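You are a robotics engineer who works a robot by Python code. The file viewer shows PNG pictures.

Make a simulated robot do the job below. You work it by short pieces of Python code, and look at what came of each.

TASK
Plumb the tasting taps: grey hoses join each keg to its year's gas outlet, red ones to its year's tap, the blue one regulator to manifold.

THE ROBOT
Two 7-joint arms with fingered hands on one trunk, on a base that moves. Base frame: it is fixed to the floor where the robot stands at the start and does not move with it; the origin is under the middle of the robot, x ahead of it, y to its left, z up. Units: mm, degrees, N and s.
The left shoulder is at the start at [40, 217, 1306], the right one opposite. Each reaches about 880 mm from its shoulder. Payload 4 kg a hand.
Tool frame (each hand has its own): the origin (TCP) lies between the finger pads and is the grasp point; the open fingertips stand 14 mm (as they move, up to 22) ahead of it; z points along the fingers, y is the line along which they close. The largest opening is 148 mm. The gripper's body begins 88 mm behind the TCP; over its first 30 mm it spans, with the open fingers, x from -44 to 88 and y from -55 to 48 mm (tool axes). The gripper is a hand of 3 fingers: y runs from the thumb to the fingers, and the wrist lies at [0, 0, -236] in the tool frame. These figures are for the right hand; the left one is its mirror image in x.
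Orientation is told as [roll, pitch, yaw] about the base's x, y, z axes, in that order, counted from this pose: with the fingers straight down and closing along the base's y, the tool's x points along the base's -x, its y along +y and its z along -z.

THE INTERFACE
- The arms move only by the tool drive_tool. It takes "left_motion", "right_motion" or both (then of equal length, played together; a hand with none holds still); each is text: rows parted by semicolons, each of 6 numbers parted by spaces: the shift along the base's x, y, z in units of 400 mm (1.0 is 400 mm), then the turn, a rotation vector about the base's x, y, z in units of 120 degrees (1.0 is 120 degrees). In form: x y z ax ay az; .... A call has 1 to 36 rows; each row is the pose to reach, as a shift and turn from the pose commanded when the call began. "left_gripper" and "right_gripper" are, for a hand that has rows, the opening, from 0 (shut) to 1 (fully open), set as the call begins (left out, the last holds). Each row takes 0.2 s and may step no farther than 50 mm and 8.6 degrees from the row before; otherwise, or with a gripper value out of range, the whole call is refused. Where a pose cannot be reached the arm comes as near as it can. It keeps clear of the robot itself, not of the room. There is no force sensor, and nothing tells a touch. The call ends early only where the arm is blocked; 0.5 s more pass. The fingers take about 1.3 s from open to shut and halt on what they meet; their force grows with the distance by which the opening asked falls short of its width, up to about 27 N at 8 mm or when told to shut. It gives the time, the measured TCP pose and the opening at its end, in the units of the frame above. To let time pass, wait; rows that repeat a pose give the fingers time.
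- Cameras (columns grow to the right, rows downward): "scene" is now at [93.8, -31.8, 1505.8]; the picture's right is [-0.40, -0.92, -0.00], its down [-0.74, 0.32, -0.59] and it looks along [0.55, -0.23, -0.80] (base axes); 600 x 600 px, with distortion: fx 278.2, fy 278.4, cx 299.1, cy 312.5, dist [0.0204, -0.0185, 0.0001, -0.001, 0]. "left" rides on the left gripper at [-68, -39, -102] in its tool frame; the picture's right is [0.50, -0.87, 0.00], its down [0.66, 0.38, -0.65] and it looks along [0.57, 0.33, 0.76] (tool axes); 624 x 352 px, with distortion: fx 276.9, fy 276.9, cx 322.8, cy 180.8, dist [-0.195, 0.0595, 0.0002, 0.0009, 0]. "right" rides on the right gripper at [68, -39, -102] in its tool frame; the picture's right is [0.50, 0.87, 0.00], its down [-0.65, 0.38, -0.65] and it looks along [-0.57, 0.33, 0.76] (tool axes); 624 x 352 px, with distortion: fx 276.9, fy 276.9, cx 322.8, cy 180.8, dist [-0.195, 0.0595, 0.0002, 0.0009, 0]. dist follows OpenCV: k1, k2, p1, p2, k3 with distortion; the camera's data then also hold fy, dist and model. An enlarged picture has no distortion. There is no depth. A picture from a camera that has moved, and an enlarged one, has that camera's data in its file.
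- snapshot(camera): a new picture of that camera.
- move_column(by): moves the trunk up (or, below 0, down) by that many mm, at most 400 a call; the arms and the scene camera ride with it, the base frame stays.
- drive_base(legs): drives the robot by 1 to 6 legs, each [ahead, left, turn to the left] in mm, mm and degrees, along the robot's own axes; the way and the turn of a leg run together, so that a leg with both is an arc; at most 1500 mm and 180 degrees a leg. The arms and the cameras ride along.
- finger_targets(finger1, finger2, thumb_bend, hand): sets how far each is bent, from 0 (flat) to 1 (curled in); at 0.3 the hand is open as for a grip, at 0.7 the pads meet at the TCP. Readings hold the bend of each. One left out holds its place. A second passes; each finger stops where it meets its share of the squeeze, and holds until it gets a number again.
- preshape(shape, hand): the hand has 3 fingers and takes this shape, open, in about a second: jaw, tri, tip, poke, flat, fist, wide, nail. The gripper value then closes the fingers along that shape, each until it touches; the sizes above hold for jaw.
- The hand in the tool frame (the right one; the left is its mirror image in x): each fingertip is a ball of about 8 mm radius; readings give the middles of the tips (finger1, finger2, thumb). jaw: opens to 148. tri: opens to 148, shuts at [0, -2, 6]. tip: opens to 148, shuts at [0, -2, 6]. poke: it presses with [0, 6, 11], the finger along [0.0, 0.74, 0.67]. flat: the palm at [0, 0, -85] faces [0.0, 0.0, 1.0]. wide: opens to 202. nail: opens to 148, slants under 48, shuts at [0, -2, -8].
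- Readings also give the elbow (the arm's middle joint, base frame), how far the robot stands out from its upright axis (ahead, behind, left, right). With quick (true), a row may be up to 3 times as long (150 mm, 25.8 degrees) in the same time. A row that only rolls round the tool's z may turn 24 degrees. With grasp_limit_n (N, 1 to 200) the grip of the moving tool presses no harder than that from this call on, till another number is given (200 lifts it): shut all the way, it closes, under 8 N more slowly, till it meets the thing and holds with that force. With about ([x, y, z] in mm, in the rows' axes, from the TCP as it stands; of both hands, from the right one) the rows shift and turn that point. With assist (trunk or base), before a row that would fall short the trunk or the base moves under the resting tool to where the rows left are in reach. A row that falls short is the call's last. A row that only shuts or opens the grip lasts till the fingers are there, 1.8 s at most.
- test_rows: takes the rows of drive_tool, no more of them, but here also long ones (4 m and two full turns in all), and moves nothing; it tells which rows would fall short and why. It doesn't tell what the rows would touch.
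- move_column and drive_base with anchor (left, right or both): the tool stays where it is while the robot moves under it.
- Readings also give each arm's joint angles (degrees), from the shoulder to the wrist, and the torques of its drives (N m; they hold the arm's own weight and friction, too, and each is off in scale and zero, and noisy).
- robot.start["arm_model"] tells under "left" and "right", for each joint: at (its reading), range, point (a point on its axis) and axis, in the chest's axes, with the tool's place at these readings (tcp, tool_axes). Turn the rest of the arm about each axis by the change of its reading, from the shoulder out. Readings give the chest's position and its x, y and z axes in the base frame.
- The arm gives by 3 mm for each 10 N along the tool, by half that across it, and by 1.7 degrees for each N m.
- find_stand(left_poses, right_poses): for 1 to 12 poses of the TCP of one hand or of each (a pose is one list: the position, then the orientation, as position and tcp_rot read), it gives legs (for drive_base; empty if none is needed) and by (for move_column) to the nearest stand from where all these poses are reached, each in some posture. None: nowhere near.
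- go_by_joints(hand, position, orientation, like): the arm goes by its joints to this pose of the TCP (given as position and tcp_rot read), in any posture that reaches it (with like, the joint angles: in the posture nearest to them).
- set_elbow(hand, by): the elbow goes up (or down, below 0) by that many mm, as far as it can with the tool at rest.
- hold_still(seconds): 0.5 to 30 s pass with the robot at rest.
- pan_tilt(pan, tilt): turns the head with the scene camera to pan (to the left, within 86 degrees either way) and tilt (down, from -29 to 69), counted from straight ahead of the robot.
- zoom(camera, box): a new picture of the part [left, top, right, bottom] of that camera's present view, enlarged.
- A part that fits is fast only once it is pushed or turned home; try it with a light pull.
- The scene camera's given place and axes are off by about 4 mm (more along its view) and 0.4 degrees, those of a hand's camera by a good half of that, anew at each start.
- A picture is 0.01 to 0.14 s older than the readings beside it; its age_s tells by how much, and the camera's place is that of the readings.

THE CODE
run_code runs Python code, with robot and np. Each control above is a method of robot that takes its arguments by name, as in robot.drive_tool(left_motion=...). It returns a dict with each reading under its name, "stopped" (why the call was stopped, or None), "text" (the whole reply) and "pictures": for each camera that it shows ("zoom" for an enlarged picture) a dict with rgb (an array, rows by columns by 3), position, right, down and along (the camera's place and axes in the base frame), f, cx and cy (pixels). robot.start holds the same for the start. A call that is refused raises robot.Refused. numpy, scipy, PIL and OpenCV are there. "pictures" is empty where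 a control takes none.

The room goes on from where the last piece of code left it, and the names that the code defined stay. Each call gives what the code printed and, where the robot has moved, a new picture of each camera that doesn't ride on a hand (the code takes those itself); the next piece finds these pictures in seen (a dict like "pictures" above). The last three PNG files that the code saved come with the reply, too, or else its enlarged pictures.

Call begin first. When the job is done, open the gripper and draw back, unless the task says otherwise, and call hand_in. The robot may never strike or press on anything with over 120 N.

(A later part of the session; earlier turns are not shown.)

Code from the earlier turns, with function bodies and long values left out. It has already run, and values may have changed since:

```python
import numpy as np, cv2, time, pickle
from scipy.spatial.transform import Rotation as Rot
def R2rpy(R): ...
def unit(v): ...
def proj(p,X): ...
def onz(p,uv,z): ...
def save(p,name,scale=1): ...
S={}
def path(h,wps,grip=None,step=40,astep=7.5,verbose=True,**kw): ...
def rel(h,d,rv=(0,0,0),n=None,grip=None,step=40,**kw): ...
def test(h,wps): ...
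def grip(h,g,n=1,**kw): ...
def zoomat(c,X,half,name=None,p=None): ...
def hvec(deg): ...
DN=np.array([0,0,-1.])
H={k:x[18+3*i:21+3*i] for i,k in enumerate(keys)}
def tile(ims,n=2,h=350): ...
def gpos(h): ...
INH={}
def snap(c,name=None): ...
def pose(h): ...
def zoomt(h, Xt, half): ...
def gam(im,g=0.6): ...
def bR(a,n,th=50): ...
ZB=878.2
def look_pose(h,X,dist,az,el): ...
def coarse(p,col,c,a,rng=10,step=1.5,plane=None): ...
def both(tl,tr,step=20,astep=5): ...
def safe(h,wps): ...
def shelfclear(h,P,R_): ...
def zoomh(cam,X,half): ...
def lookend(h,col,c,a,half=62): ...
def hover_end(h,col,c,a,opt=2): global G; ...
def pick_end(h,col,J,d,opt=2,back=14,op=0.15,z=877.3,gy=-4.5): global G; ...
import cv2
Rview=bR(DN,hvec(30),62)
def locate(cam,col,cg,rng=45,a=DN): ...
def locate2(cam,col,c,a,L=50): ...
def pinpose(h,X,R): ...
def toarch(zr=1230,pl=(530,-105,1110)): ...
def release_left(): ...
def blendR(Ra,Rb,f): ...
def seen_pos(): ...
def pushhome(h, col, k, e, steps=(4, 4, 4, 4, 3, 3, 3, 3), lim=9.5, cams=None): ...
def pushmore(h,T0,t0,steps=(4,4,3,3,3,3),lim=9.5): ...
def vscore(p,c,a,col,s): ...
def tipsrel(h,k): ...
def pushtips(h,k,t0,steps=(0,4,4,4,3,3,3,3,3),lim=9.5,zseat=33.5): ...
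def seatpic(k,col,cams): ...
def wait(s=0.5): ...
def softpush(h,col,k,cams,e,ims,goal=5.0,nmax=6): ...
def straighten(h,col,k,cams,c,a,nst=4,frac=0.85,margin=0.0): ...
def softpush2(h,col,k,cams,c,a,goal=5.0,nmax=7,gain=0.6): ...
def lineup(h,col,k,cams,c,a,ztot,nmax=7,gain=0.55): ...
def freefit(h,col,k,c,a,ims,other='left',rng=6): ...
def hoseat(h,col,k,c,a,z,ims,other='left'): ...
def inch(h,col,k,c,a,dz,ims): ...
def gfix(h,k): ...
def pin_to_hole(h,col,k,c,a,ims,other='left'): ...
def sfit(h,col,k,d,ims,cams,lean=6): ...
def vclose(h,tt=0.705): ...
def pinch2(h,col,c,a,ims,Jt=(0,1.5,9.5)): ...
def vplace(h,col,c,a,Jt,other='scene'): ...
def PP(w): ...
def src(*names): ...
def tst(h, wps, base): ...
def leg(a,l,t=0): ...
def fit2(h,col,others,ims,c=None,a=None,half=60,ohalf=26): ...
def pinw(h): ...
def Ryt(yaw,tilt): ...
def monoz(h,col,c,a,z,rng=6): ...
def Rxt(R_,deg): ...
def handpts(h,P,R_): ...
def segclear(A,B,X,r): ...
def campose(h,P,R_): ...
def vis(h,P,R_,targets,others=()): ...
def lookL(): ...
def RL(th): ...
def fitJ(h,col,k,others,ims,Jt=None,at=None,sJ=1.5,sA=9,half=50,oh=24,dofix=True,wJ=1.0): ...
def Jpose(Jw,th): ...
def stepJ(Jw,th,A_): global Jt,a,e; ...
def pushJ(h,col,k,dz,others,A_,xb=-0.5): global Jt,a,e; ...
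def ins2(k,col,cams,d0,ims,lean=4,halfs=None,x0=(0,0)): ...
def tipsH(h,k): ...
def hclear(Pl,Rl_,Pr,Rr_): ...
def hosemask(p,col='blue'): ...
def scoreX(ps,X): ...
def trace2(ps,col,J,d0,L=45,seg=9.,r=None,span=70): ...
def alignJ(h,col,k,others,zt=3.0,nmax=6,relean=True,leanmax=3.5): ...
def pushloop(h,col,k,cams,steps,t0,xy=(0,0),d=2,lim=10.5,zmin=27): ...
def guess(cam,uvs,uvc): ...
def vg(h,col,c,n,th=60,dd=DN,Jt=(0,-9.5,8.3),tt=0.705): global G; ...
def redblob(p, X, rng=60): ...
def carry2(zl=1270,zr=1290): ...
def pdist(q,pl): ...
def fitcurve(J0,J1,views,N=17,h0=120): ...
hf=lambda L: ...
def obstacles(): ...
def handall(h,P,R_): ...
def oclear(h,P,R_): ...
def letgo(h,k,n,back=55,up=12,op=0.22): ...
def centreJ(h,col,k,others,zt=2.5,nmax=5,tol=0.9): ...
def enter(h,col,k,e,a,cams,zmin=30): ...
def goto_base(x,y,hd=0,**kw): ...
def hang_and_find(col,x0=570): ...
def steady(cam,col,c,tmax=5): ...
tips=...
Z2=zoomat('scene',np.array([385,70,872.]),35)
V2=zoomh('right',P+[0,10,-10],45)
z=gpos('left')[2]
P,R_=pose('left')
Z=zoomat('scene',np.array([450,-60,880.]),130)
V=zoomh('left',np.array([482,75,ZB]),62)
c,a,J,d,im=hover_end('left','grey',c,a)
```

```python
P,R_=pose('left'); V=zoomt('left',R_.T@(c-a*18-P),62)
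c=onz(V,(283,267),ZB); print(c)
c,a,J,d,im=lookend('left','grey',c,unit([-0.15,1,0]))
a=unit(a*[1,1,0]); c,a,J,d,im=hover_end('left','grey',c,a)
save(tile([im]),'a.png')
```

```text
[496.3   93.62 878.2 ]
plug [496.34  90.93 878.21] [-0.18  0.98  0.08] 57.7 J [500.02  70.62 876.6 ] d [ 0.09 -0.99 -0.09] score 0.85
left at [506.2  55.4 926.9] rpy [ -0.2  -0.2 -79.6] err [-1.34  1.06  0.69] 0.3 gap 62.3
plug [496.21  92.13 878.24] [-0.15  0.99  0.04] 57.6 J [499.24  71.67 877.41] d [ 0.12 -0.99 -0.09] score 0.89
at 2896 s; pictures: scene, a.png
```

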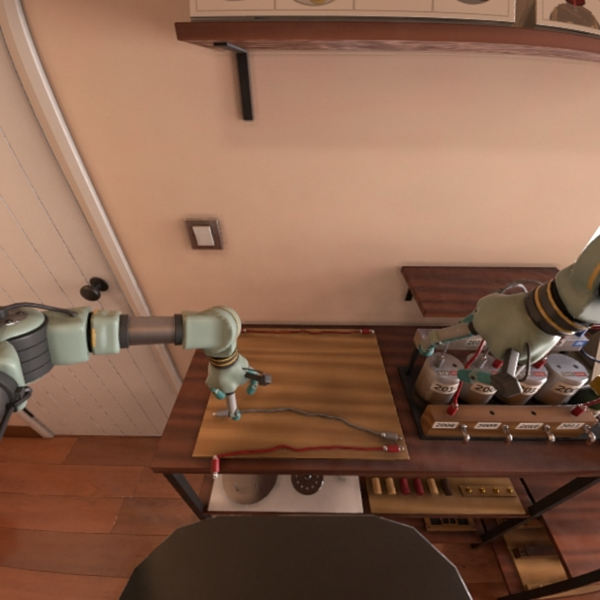

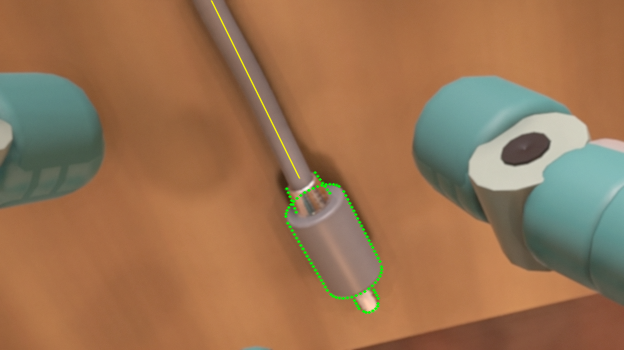

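```python
im=pick_end('left','grey',J,d,back=13); save(tile(im),'a.png')
```

```text
[ 0.47 -1.21 13.34]
[ 1.17 -2.22  0.87] [878.53 877.95 878.  ]
[ 0.64 -1.62  1.16] [878.61 878.24 879.1 ]
[-7.   5.8  6.6  6.4  3.6  6.4  0.5 -8.1  7.3] 0.0
[-2.9  5.5  4.8  5.8  2.6  5.4  0.4 -6.8  6.4] 0.0
at 2908 s; pictures: scene, a.png
```

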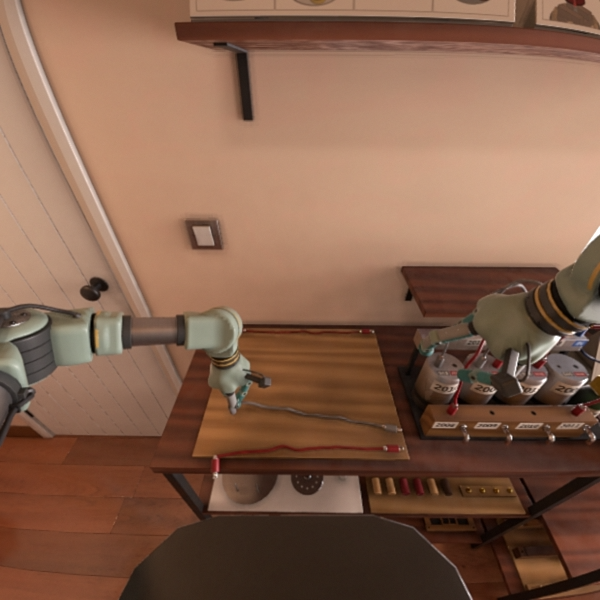

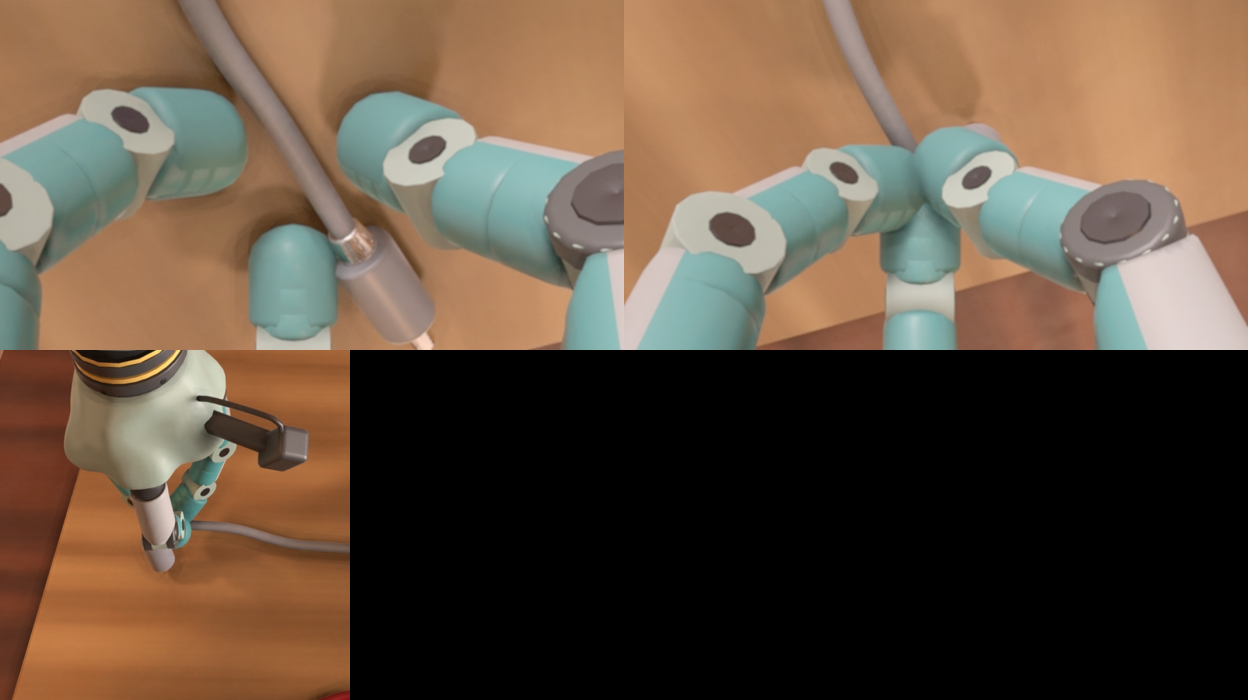

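```python
rel('left',[0,-15,40],n=6); wait(1); P,R_=pose('left')
Pr,Rr=look_pose('right',P+[0,0,-10],300,80,14); print(Pr,R2rpy(Rr)); wp=[(np.array([430,-270,1150.]),pose('right')[1]),(Pr+[0,0,40],Rr),(Pr,Rr)]; print(test('right',wp))
Z=zoomat('scene',P+[0,0,-15],22); V=zoomt('left',[0,-4,12],45)
print(tips('left').ravel())
save(tile([Z['rgb'],gam(V['rgb'])],2,h=450),'a.png')
```

```text
[ 478.06 -129.14  991.29] [ 19.43 -29.95  44.75]
every row is in reach
right fingertips at the last pose, as now bent (base frame): [[444.0, -133.0, 977.0], [483.0, -94.0, 1009.0], [508.0, -145.0, 977.0]]
[-0.4  5.6  4.3  6.   3.5  6.3  0.4 -6.8  6.4]
at 2914 s; pictures: scene, a.png
```

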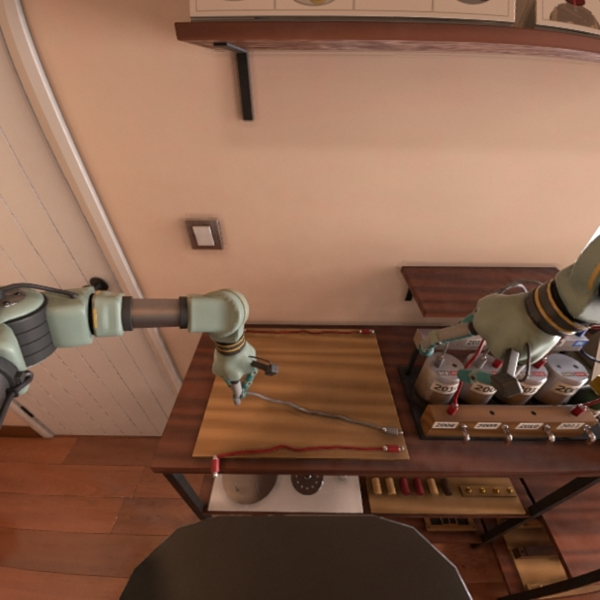

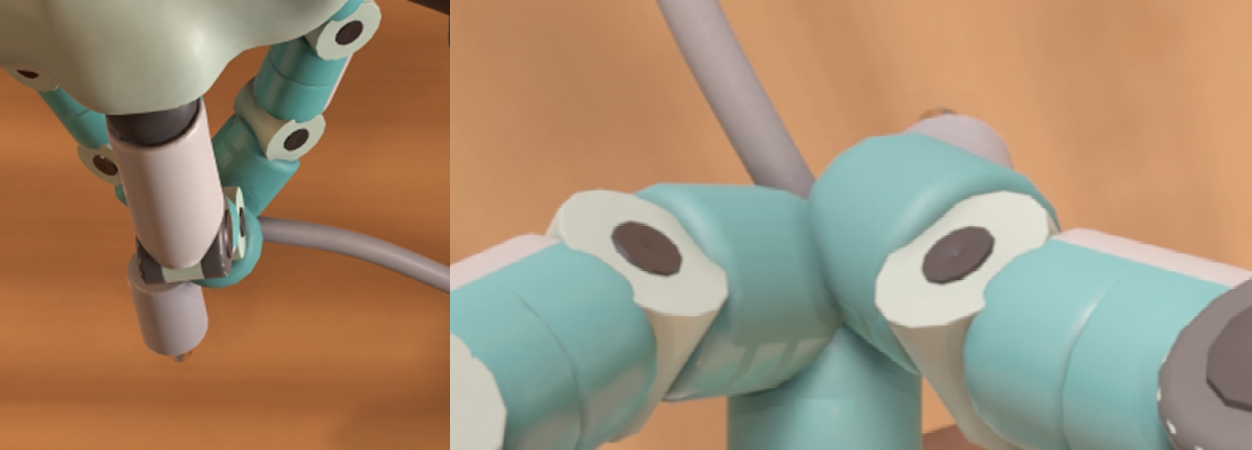

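```python
path('right',wp,grip=0.7,step=25); wait(0.5)
V=zoomh('right',P+[0,0,-15],30); print(tips('left').ravel())
save(cv2.rotate(gam(V['rgb']),cv2.ROTATE_180),'a.png')
```

```text
right at [ 476.7 -127.4  991.1] rpy [ 19.3 -29.9  44.6] err [-1.36  1.74 -0.19] 0.3 gap 100.7
[-0.9  4.7  4.1  6.   3.5  6.3  0.4 -6.8  6.4]
at 2920 s; pictures: scene, a.png
```

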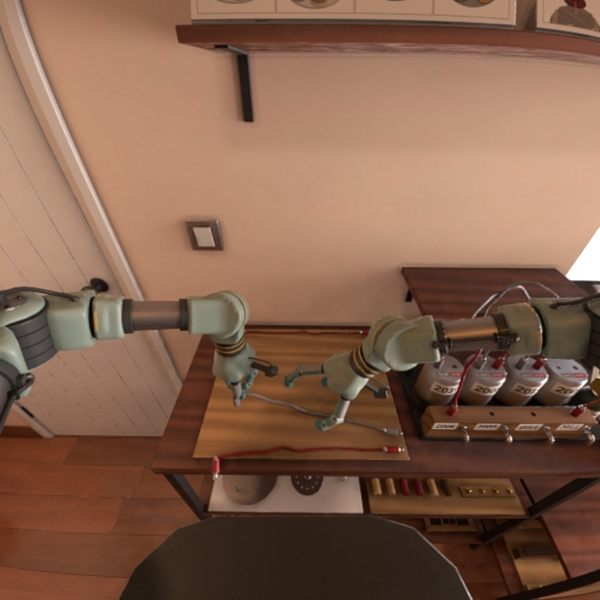

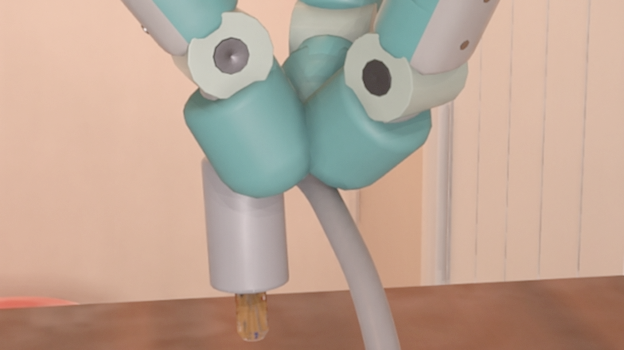

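```python
wp=[(np.array([440,-230,1100.]),Rr),(np.array([421,-340,1190.]),Rview)]; safe('right',wp); path('right',wp,grip=0.4,step=25)
c,a,pts=hang_and_find('grey',560)
```

```text
right at [ 422.6 -340.4 1190.5] rpy [ 28.2   0.  -59.7] err [ 1.6 -0.4  0.5] 0.4 gap 59.4
left at [ 495.9  -88.5 1380.1] rpy [  49.9   -6.6 -108.5] err [-4.1  1.5  0.1] 0.1 gap 0.0
[-0.1  4.9  4.   6.   3.5  6.3  0.  -5.6  6.6]
right at [ 430.1 -309.  1130.1] rpy [ 28.1   0.1 -60.3] err [0.1 1.  0.1] 0.3 gap 59.4
located [ 532.1  -174.67 1016.63] [ 0.01 -0.   -1.  ] [48.7, 44.9] t -12.0 10.575722455978394
plug [ 523.75 -177.53 1018.83] [-0.05 -0.02 -1.  ] [48.1, 50.2] trace 1.94 [[1.0, 0.4, 20.7], [3.0, -1.0, 29.3], [3.4, -0.9, 38.3], [3.8, -0.8, 47.3], [4.2, -0.6, 56.3], [4.7, -0.5, 65.3], [5.1, 0.4, 74.2]]
at 2950 s; pictures: scene, z.png
```

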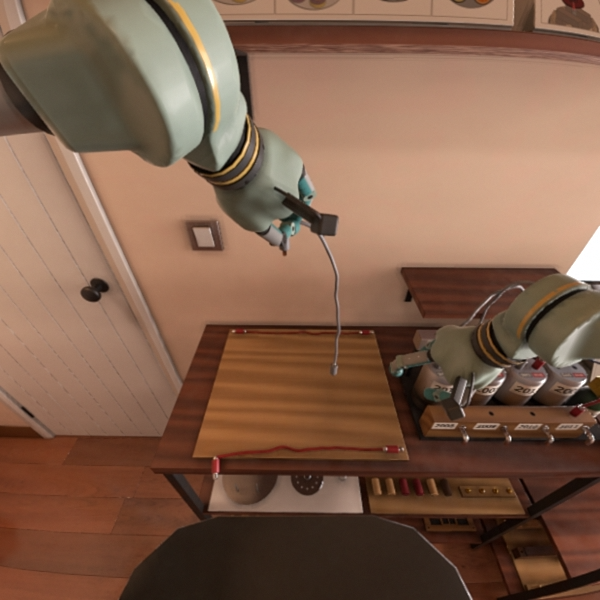

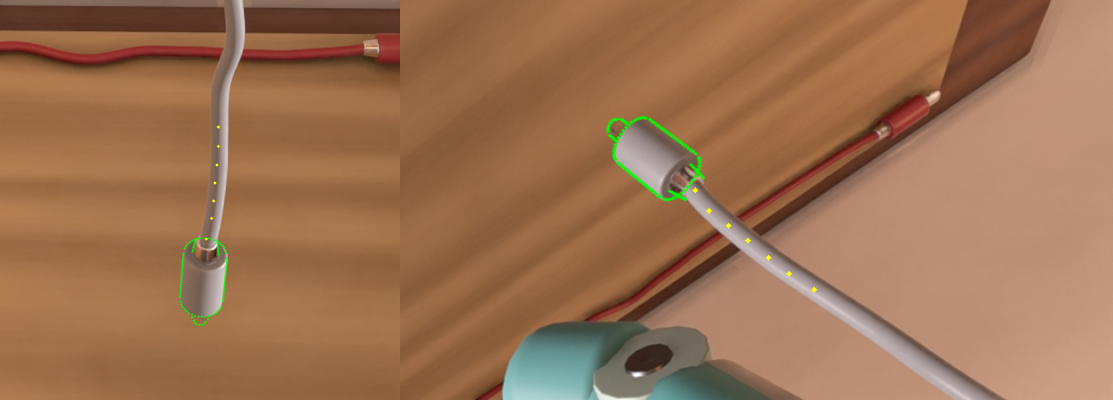

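```python
c=steady('right','grey',c); print(tips('left').ravel())
ims=vg('right','grey',c,hvec(35),th=58); save(tile(ims),'a.png')
```

```text
steady [ 527.5 -176.1 1019. ] [0.1 0.  0. ] [49.4, 50.9]
[-0.1  4.9  4.   6.   3.5  6.3  0.  -5.6  6.6]
mono [ 527.73 -174.89 1019.  ] atz [ 527.76 -174.89 1018.98] [54.0] J tool [ 0.08 14.71 27.62]
mono [ 528.33 -175.28 1017.9 ] atz [ 527.12 -175.18 1018.98] [52.4] J tool [ 0.09 -9.09  6.15]
mono [ 527.83 -175.51 1017.83] atz [ 526.57 -175.41 1018.98] [51.9] J tool [  0.83 -10.46   7.51]
mono [ 528.28 -174.82 1018.39] atz [ 527.62 -174.78 1018.98] [51.3] J tool [-0.18 -8.79  9.25]
[  6.6   2.8   4.7  -6.4   3.2   6.1  -0.9 -27.7   5.9]
[  6.6   5.9   5.1  -6.7   5.5   6.3   0.2 -12.6   7.9]
plug [ 534.01 -166.41 1019.6 ] [ 0.16  0.13 -0.98] [37.0] tool (array([  3.12, -10.86,  31.58]), array([ 0.02, -0.34,  0.94]))
at 2978 s; pictures: scene, a.png
```

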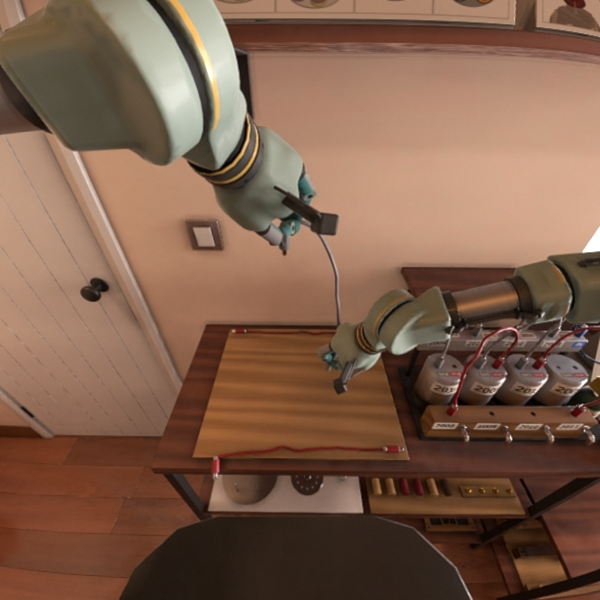

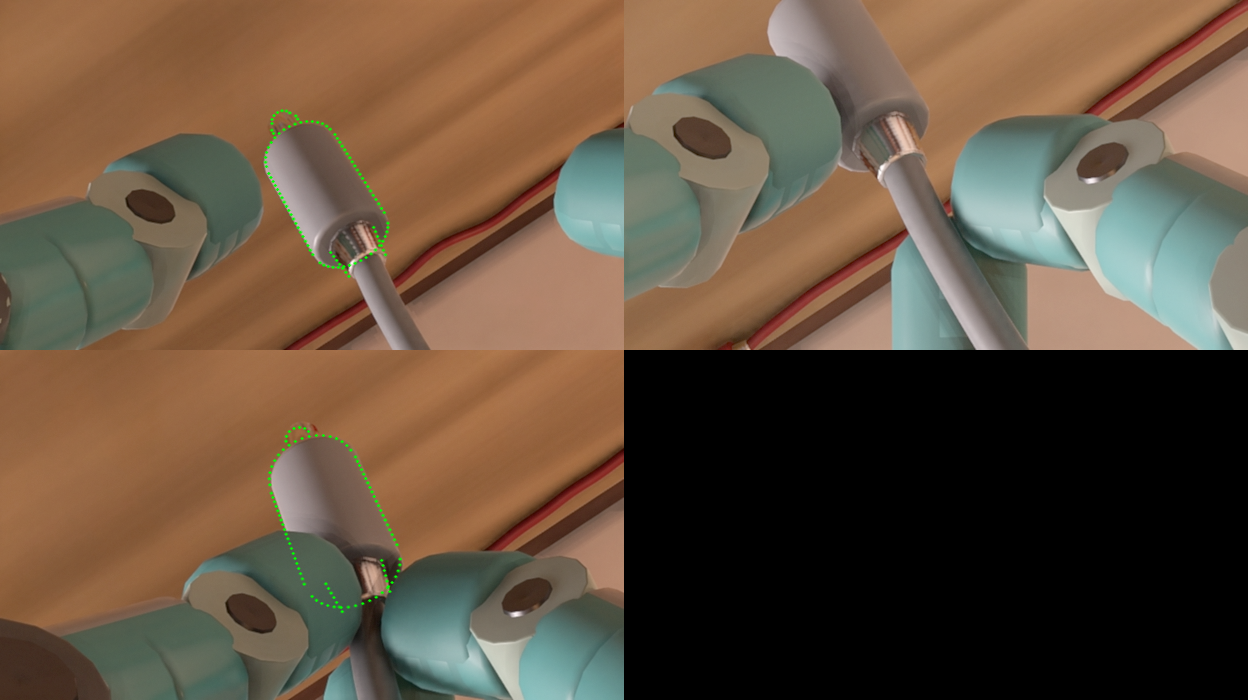

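```python
toarch(); release_left(); rel('right',[45,0,70],n=10); wait(8)
print(pose('right')[0],tips('right').ravel(),pose('left')[0])
s=snap('scene'); l=snap('left')
save(gam(l['rgb']),'a.png')
```

```text
left at [ 511.3  -74.8 1284.7] err [ 2.1  -0.46 -0.54] 0.1 q [123.  20. -95. 109. 121. -98. 122.] elbow [ 349.  220. 1496.]
right at [ 517.6 -217.6 1132.9] err [ 1.31 -0.89  0.71] 0.4 q [ 116.   44. -118.  119.  103.  -52.   38.] elbow [ 303. -547. 1412.]
left at [ 529.6 -107.7 1109.7] err [-0.4 -2.7 -0.3] 0.4 q [ 102.    9.  -99.   83.  133. -101.  104.] elbow [ 409.  148. 1370.]
right at [ 495.8 -271.  1230.2] err [-4.2 -1.   0.2] 0.4 q [ 124.   52. -111.  108.  140.  -74.    1.] elbow [ 261. -578. 1432.]
left at [ 430.1  -19.8 1129.4] rpy [  27.8    0.3 -124.7] err [ 0.1  0.2 -0.6] 0.5 gap 73.5
[ 543.1 -269.8 1299.4] [  6.6   5.9   5.1  -7.4   6.8   6.3   0.2 -12.6   7.9] [ 429.3  -20.1 1130.9]
at 3016 s; pictures: scene, a.png
```

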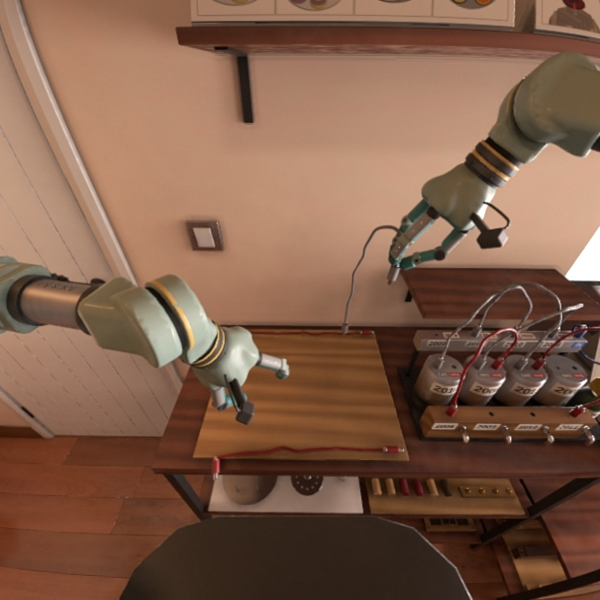

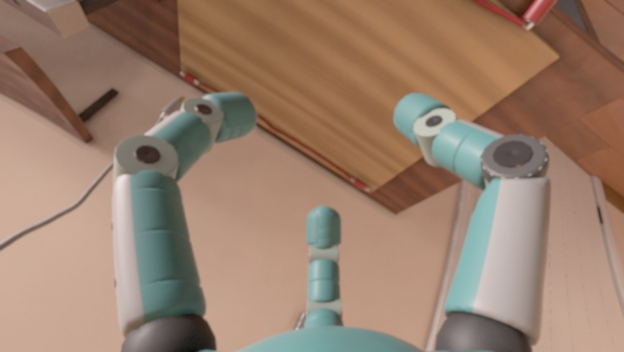

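```python
X=onz(s,(345,328),1025); print(X)
R_=bR(DN,hvec(-45),57); wp=[(X+[0,0,20.7]-120*hvec(-45)+[0,0,50],R_)]; safe('left',wp); path('left',wp,grip=0.5,step=18); wait(2)
c,a,im,sc=locate('left','grey',X,25)
c,a,pts,im2=locate2('left','grey',c,a)
save(tile(im2),'a.png')
```

```text
[ 653.86 -219.85 1025.  ]
left at [ 566.2 -136.9 1096.4] rpy [  32.8   -0.1 -135.2] err [-2.81 -1.9   0.7 ] 0.3 gap 73.5
located [ 646.08 -219.4  1032.25] [-0.05  0.01 -1.  ] [36.0, 42.2] t -6.0 6.380526065826416
plug [ 645.41 -219.21 1032.78] [-0.05  0.01 -1.  ] [37.8, 43.3] trace 1.22 [[1.1, -0.3, 20.7], [3.9, 0.3, 29.2], [5.9, 0.2, 38.0], [6.4, 0.1, 47.0], [6.9, -0.1, 55.9], [6.5, -0.2, 64.9], [6.2, -0.3, 73.9]]
at 3021 s; pictures: scene, a.png
```

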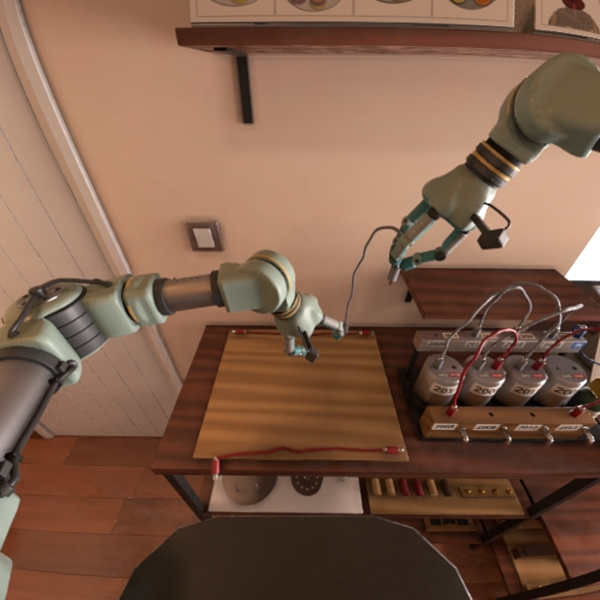

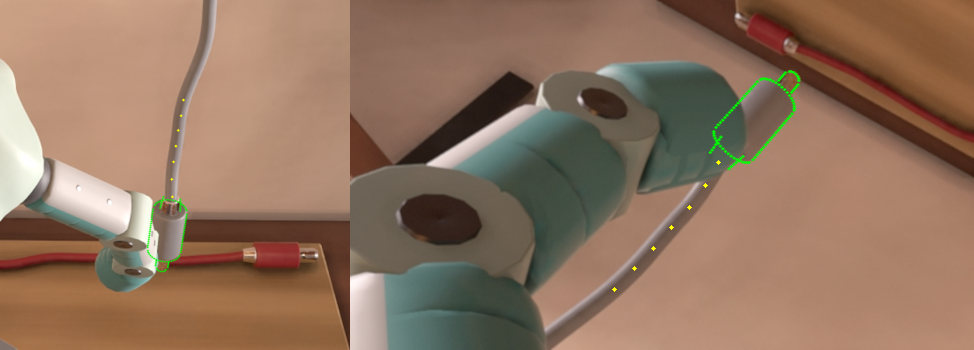

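```python
rel('left',[-12,-12,0],n=3)
c=steady('left','grey',c,tmax=2)
ims=vg('left','grey',c,hvec(-45),th=57); save(tile(ims),'a.png')
```

```text
steady [ 646.2 -219.2 1031.8] [1.2 0.5 0.9] [-3.2, 53.7]
mono [ 646.03 -218.07 1033.45] atz [ 648.15 -218.58 1031.82] [48.3] J tool [ 1.64 12.99 26.38]
mono [ 646.67 -219.13 1034.26] atz [ 649.39 -219.44 1031.82] [49.6] J tool [ 0.43 -9.7  10.02]
mono [ 646.78 -217.88 1033.22] atz [ 648.34 -218.07 1031.82] [49.4] J tool [-0.75 -9.64  9.06]
[ -6.4   2.8   5.4   7.3   3.3   4.9   0.1 -27.7   6.1]
[ -6.    5.5   5.9   6.8   5.5   5.7  -0.3 -12.9   6.6]
plug [ 654.21 -231.88 1035.08] [ 0.24 -0.39 -0.89] [35.4] tool (array([-6.48, -7.49, 31.21]), array([-0.1 , -0.11,  0.99]))
at 3046 s; pictures: scene, a.png
```

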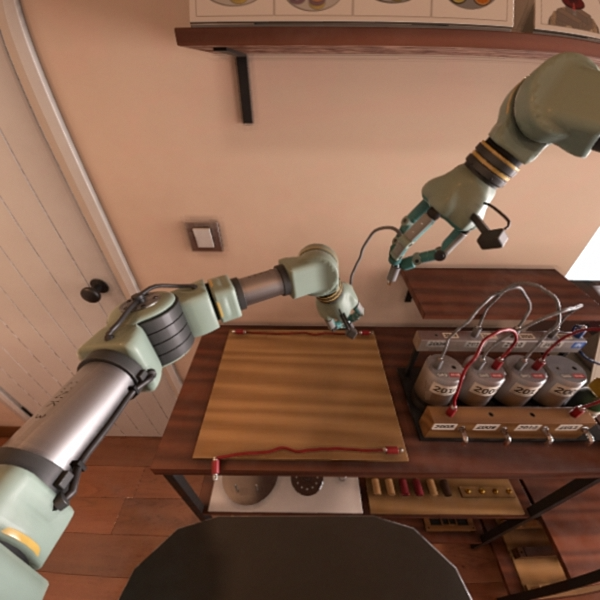

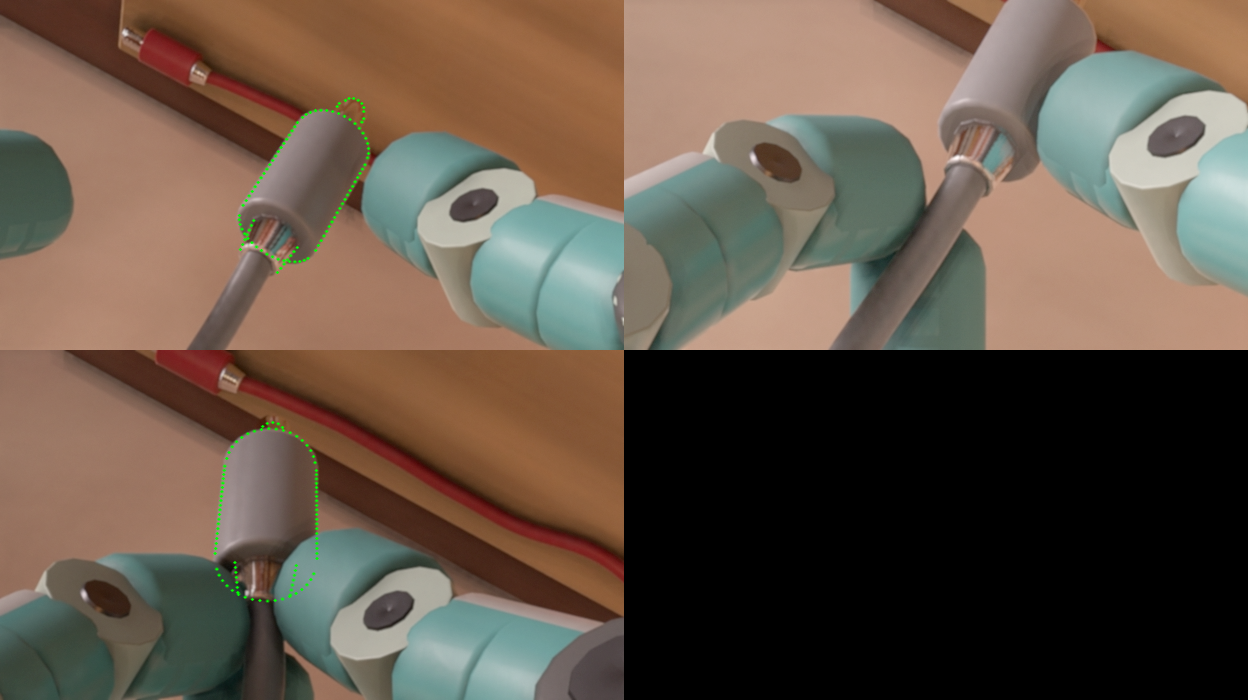

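```python
INH['left']=(np.array([-1,-7.5,32.]),unit([-0.02,-0.18,0.98])); INH['right']=(np.array([1,-11.5,32.]),unit([0,-0.3,0.95]))
carry2(); wait(1); goto_base(0,-540,0); wait(1)
print(pose('left')[0],pose('right')[0],tips('left').ravel(),tips('right').ravel())
Z=zoomat('scene',np.array([560,-560,1080.]),110); save(Z['rgb'],'a.png')
```

```text
left at [ 641.1 -118.8 1154.3] err [-0.06  1.03 -1.07] 0.1 q [ 88.  19. -79.  85.  99. -83.  46.] elbow [ 407.  211. 1305.]
right at [ 523.1 -260.3 1290.4] err [0.1 0.4 1.1] 0.0 q [ 126.   46. -108.   98.  149.  -82.    1.] elbow [ 276. -552. 1462.]
left at [ 471.1   13.6 1271.9] err [-0.2 -2.8  1.9] 0.3 q [ 116.   34.  -88.  106.  146. -110.   55.] elbow [ 341.  301. 1445.]
right at [ 469.4 -234.2 1290.8] err [-1.9 -0.6  0.8] 0.7 q [ 138.   38. -117.  108.  148.  -81.   28.] elbow [ 260. -517. 1522.]
[ -6.    5.5   5.9   6.4   4.7   6.1  -0.2 -12.1   6.4] [  7.3   5.2   5.3  -6.9   5.4   5.8   0.2 -12.6   7.9]
base [0.9, -542.6, 0.1] None
[ 462.2 -429.6 1271. ] [ 463.7 -676.8 1289.1] [ -6.    5.5   5.9   6.4   4.7   6.1  -0.2 -12.1   6.4] [  7.3   5.2   5.3  -6.9   5.4   5.8   0.2 -12.6   7.9]
at 3066 s; pictures: scene, a.png
```

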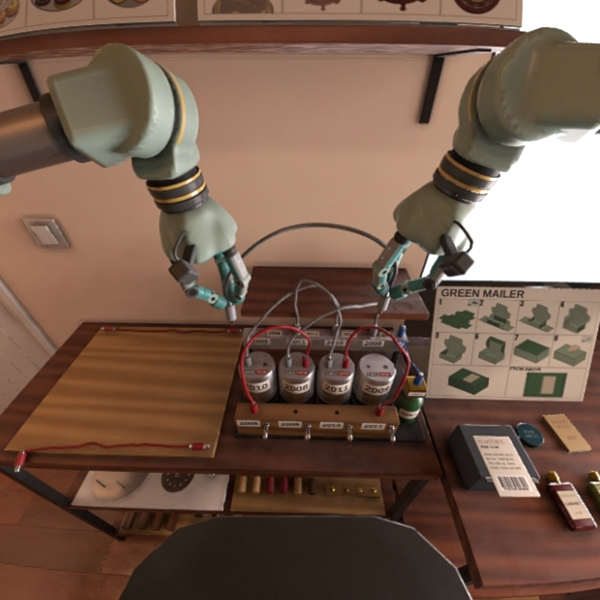

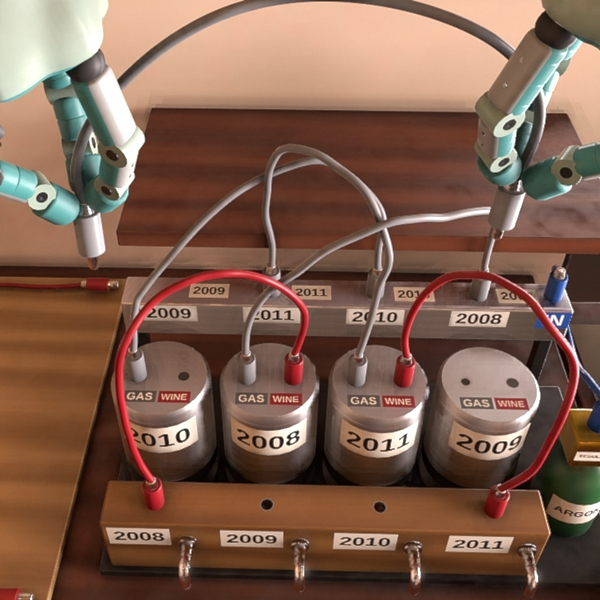

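```python
k='M2009'; h='left'
Rm=bR(DN,hvec(0),70); PL=pinpose('left',H[k]+[0,0,100],Rm)
Rr=bR(DN,hvec(60),66); PR=(np.array([480,-640,1235.]),Rr)
mid=(PL[0]+[-60,5,70],blendR(pose('left')[1],Rm,0.6) if False else Rot.from_rotvec(0.6*Rot.from_matrix(Rm@pose('left')[1].T).as_rotvec()).as_matrix()@pose('left')[1])
safe('left',[mid,PL]); safe('right',[PR]); print(PL[0],oclear('left',*mid),oclear('left',*PL),oclear('right',*PR))
both(mid,(np.array([475,-655,1270.]),Rr),step=12,astep=3); both(PL,PR,step=10,astep=3); wait(1.5)
ims=[]; e,a=fitJ(h,'grey',k,['right'],ims,Jt=(-1,-3.5,12),at=(-0.02,-0.18,0.98),sJ=2.5,sA=8,wJ=0.3)
save(tile(ims+[gam(zoomh('right',H[k]+[0,0,40],90)['rgb']),gam(snap('left')['rgb'])]),'a.png')
```

```text
[ 611.36 -440.9  1190.37] 109.26950738219851 44.24680146799178 64.3574399567891
left at [ 550.1 -436.6 1260.4] err [-1.26 -0.7   0.03] 0.2 q [ 116.   28.  -95.   95.  133. -102.   76.] elbow [ 344. -175. 1454.]
right at [ 475.3 -653.8 1270.6] err [0.3 1.2 0.6] 0.2 q [ 132.   41. -113.  111.  140.  -72.   23.] elbow [ 271. -970. 1494.]
left at [ 611.7 -440.9 1189.1] err [ 0.34  0.   -1.27] 0.6 q [ 110.   22. -102.   87.  118.  -94.   92.] elbow [ 372. -210. 1419.]
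right at [ 480.9 -643.1 1235. ] err [ 0.9 -3.1  0. ] 0.1 q [ 128.   40. -114.  113.  133.  -68.   25.] elbow [ 290. -964. 1479.]
pin [  2.1  -8.1 100.1] lean [  5.7 -11.8] J [ -2.4   1.  143.8] Jt [ 0.7 -1.  12.4] at [-0.21 -0.24  0.95] [29, 21] tq 16.9 [ -6.6   5.8   5.9   6.4   4.7   6.1  -0.2 -12.1   6.4]
at 3077 s; pictures: scene, a.png
```

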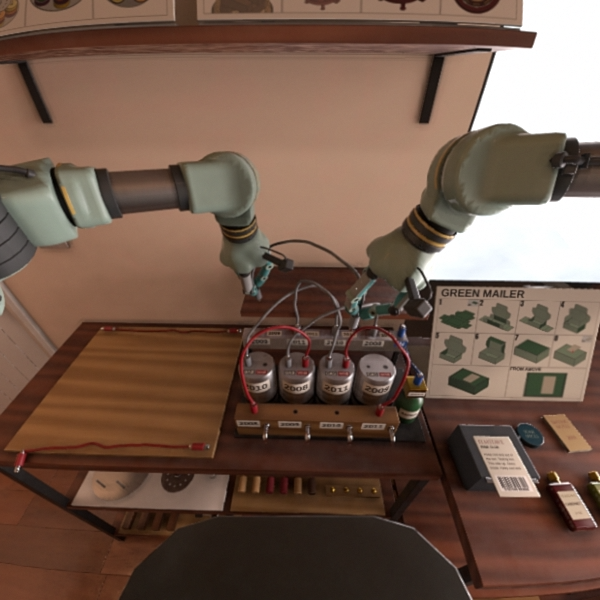

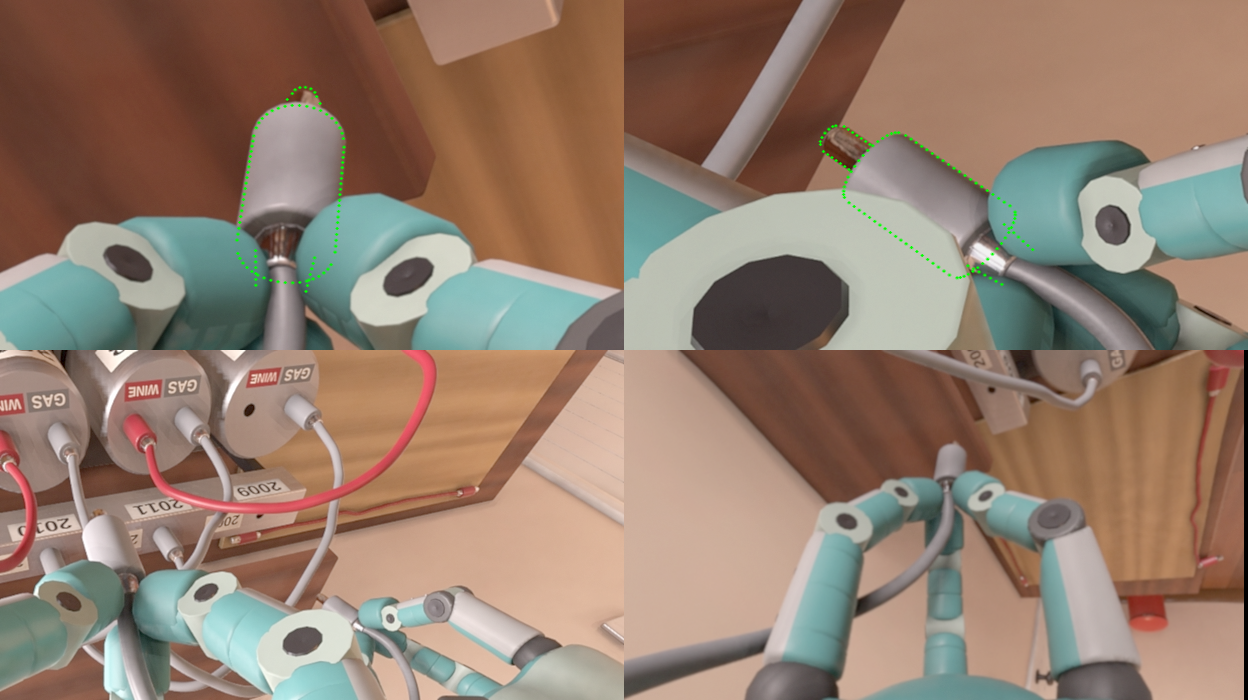

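```python
Rm=bR(DN,hvec(0),61)
w1=pinpose('left',H[k]+[0,0,75],Rm); w2=pinpose('left',H[k]+[-5,0,45],Rm); w3=pinpose('left',H[k]+[-5,0,22],Rm)
for w in (w1,w2,w3): print(shelfclear(h,*w),oclear(h,*w))
safe(h,[w1,w2,w3]); path(h,[w1],step=7,astep=2); wait(0.5)
e,a=fitJ(h,'grey',k,['right'],ims,sJ=2,sA=6,wJ=0.3); im0=list(ims)
w2=pinpose('left',H[k]+[-5,0,45],Rm); print(shelfclear(h,*w2))
path(h,[w2],step=6,astep=2); wait(1)
e,a=fitJ(h,'grey',k,['right'],ims,sJ=2,sA=6,wJ=0.3); print(tipsH(h,k).round(1))
save(tile(im0+ims+[gam(zoomh('right',H[k]+[-20,0,40],70)['rgb']),zoomat('scene',H[k]+[-40,-20,40],50)['rgb']]),'a.png')
```

```text
53.89900543315911 28.50568393264635
30.57752775187347 9.216938154744923
14.64226273569722 -3.4625614435275818
left at [ 602.1 -431.5 1163. ] rpy [ 28.7  -0.2 -90.1] err [-0.68  2.17  0.4 ] 0.4 gap 4.6
pin [-0.7  1.6 76.2] lean [17.5 -6.4] J [-14.2   6.7 118.7] Jt [-3.  -3.2  9.3] at [-0.11 -0.2   0.97] [32, 29] tq 16.33 [ -6.6   5.8   5.9   6.4   4.7   6.1  -0.2 -12.1   6.4]
28.66004439211936
left at [ 597.8 -433.7 1132.8] rpy [ 28.8  -0.2 -90.2] err [-1.25  0.82  1.66] 0.3 gap 4.6
pin [-3.5  2.1 46.2] lean [19.3 -4.8] J [-18.4   5.8  88.4] Jt [-3.  -3.7  9.7] at [-0.08 -0.16  0.98] [14, 24] tq 16.97 [ -6.6   5.8   5.9   6.4   4.7   6.1   0.2 -12.1   7.2]
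[[-11.9   2.2  96.4]
 [-12.7  15.2  95.6]
 [-26.9   9.   86.6]]
at 3082 s; pictures: scene, a.png
```

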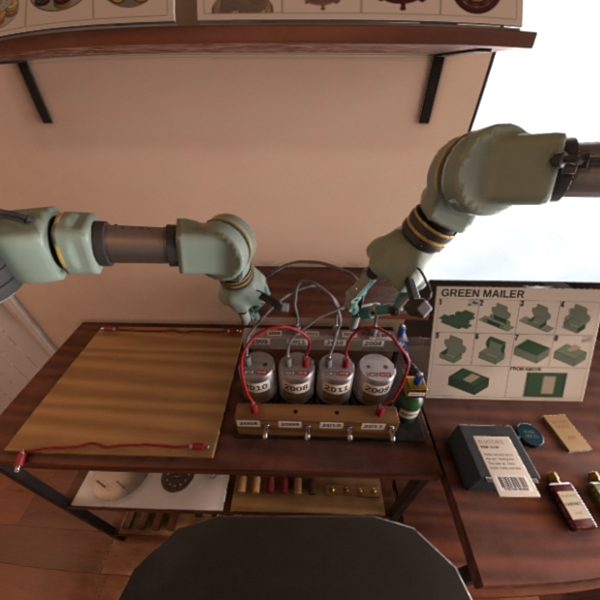

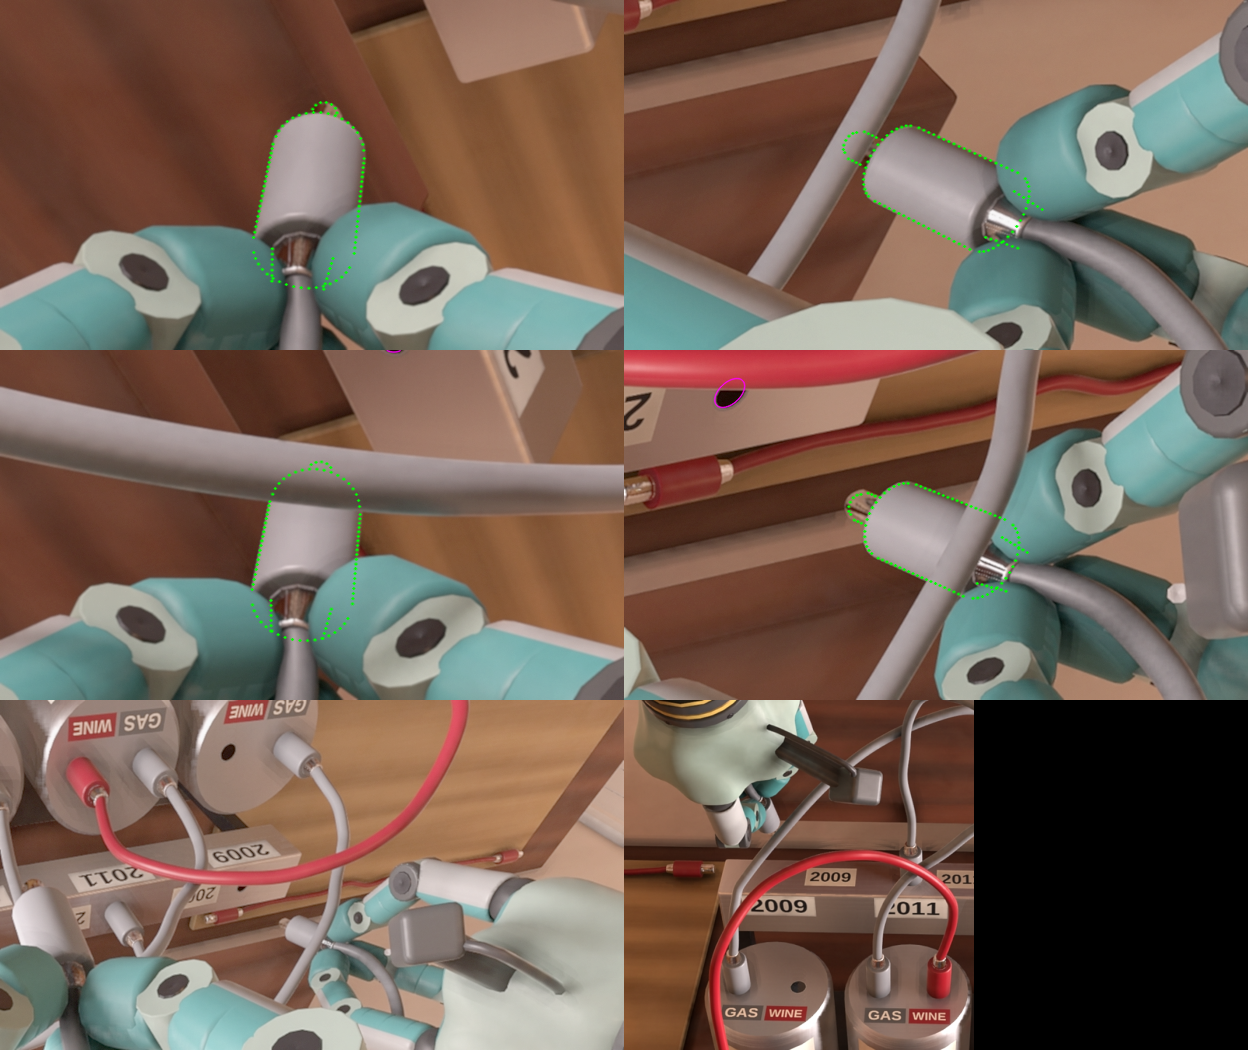

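```python
rel('right',[35,0,10],n=5)
for zt in (28,14):
    w=pinpose('left',H[k]+[-4,0,zt],Rm); print('shelf',shelfclear(h,*w)); path(h,[w],step=5,astep=2,verbose=False); wait(0.7)
e,a=fitJ(h,'grey',k,['right'],ims,sJ=2,sA=6,wJ=0.3); print(tipsH(h,k).round(1))
save(tile(ims+[gam(zoomh('right',H[k]+[-20,0,40],70)['rgb']),zoomat('scene',H[k]+[-40,-60,40],70)['rgb']]),'a.png')
```

```text
shelf 16.234629299031134
shelf 11.075639088201118
pin [-1.8  2.  13.7] lean [19.6 -3.4] J [-16.8   4.6  56. ] Jt [-3.5 -3.4 10.2] at [-0.06 -0.16  0.98] [21, 35] tq 16.26 [ -6.6   5.8   5.9   6.4   4.7   6.1  -0.2 -11.6   7. ]
[[-10.9   1.5  64.1]
 [-11.7  14.5  63.4]
 [-25.5   8.   54.7]]
at 3088 s; pictures: scene, a.png
```

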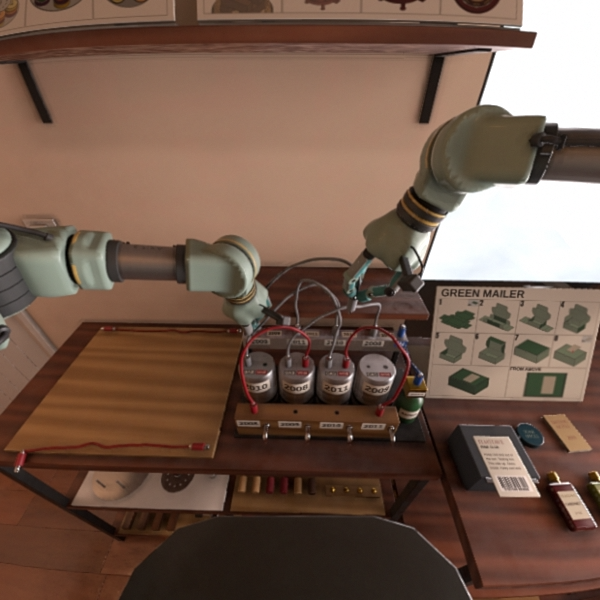

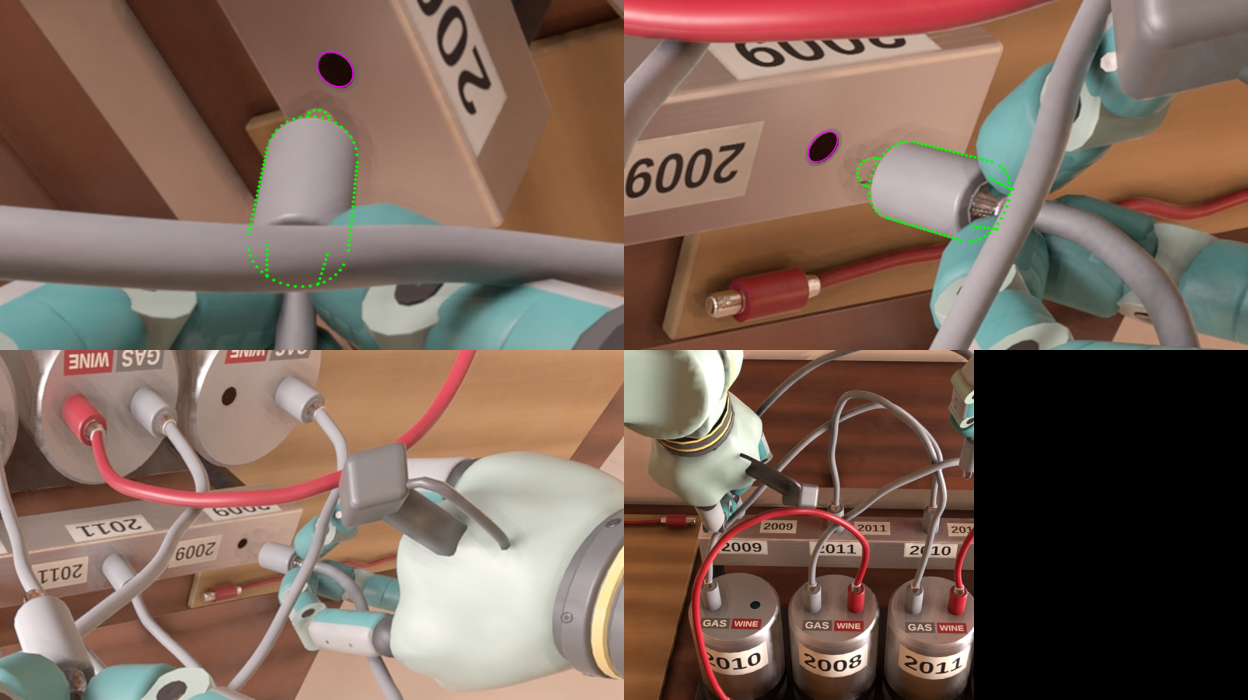

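```python
rel(h,(np.array([-1.5,0.2,5])-e)*0.9,n=4); wait(0.8)
e,a=centreJ(h,'grey',k,['right'],zt=2.0,tol=0.8); print(tipsH(h,k).round(1),shelfclear(h,*pose(h)))
save(tile(ims),'a.png')
```

```text
left no holes
pin [-1.8  2.8  5.2] lean [21.   4.3] J [-17.9  -0.6  47. ] Jt [-6.9 -3.  12.3] at [ 0.07 -0.14  0.99] [3, 24] tq 16.14 [ -6.6   5.8   5.9   6.4   4.7   6.1  -0.2 -11.6   7. ]
pin [3.3 2.5 3.1] lean [27.7 13. ] J [-17.6  -7.6  41.6] Jt [-10.4  -7.3  14.1] at [ 0.22 -0.01  0.98] [-1, 31] tq 15.99 [ -6.6   5.8   5.9   6.4   4.7   6.1  -0.2 -11.6   7. ]
pin [2.6 1.3 1.6] lean [34.5 18. ] J [-22.8 -12.5  36. ] Jt [-12.9 -11.1  17.1] at [0.31 0.12 0.94] [32, 10] tq 15.2 [ -6.6   5.8   5.9   6.4   4.7   6.1  -0.2 -11.6   7. ]
pin [-3.4  4.1  3.3] lean [27.8 28.9] J [-24.3 -17.6  36.6] Jt [-17.1  -9.2  17.8] at [0.48 0.05 0.88] [13, 37] tq 15.83 [ -6.6   5.8   5.9   6.4   4.7   6.1  -0.2 -11.6   7. ]
pin [-0.1 -1.3  4. ] lean [29.9 30.6] J [-22.5 -24.1  35.6] Jt [-18.6 -10.5  18.5] at [0.51 0.09 0.86] [19, 37] tq 15.88 [ -6.6   5.8   5.9   6.4   4.7   6.1  -0.2 -11.6   7. ]
[[-14.2 -12.3  54.5]
 [-15.1   0.8  53.9]
 [-28.9  -5.8  45.2]] 12.474170244884242
at 3096 s; pictures: scene, a.png
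```

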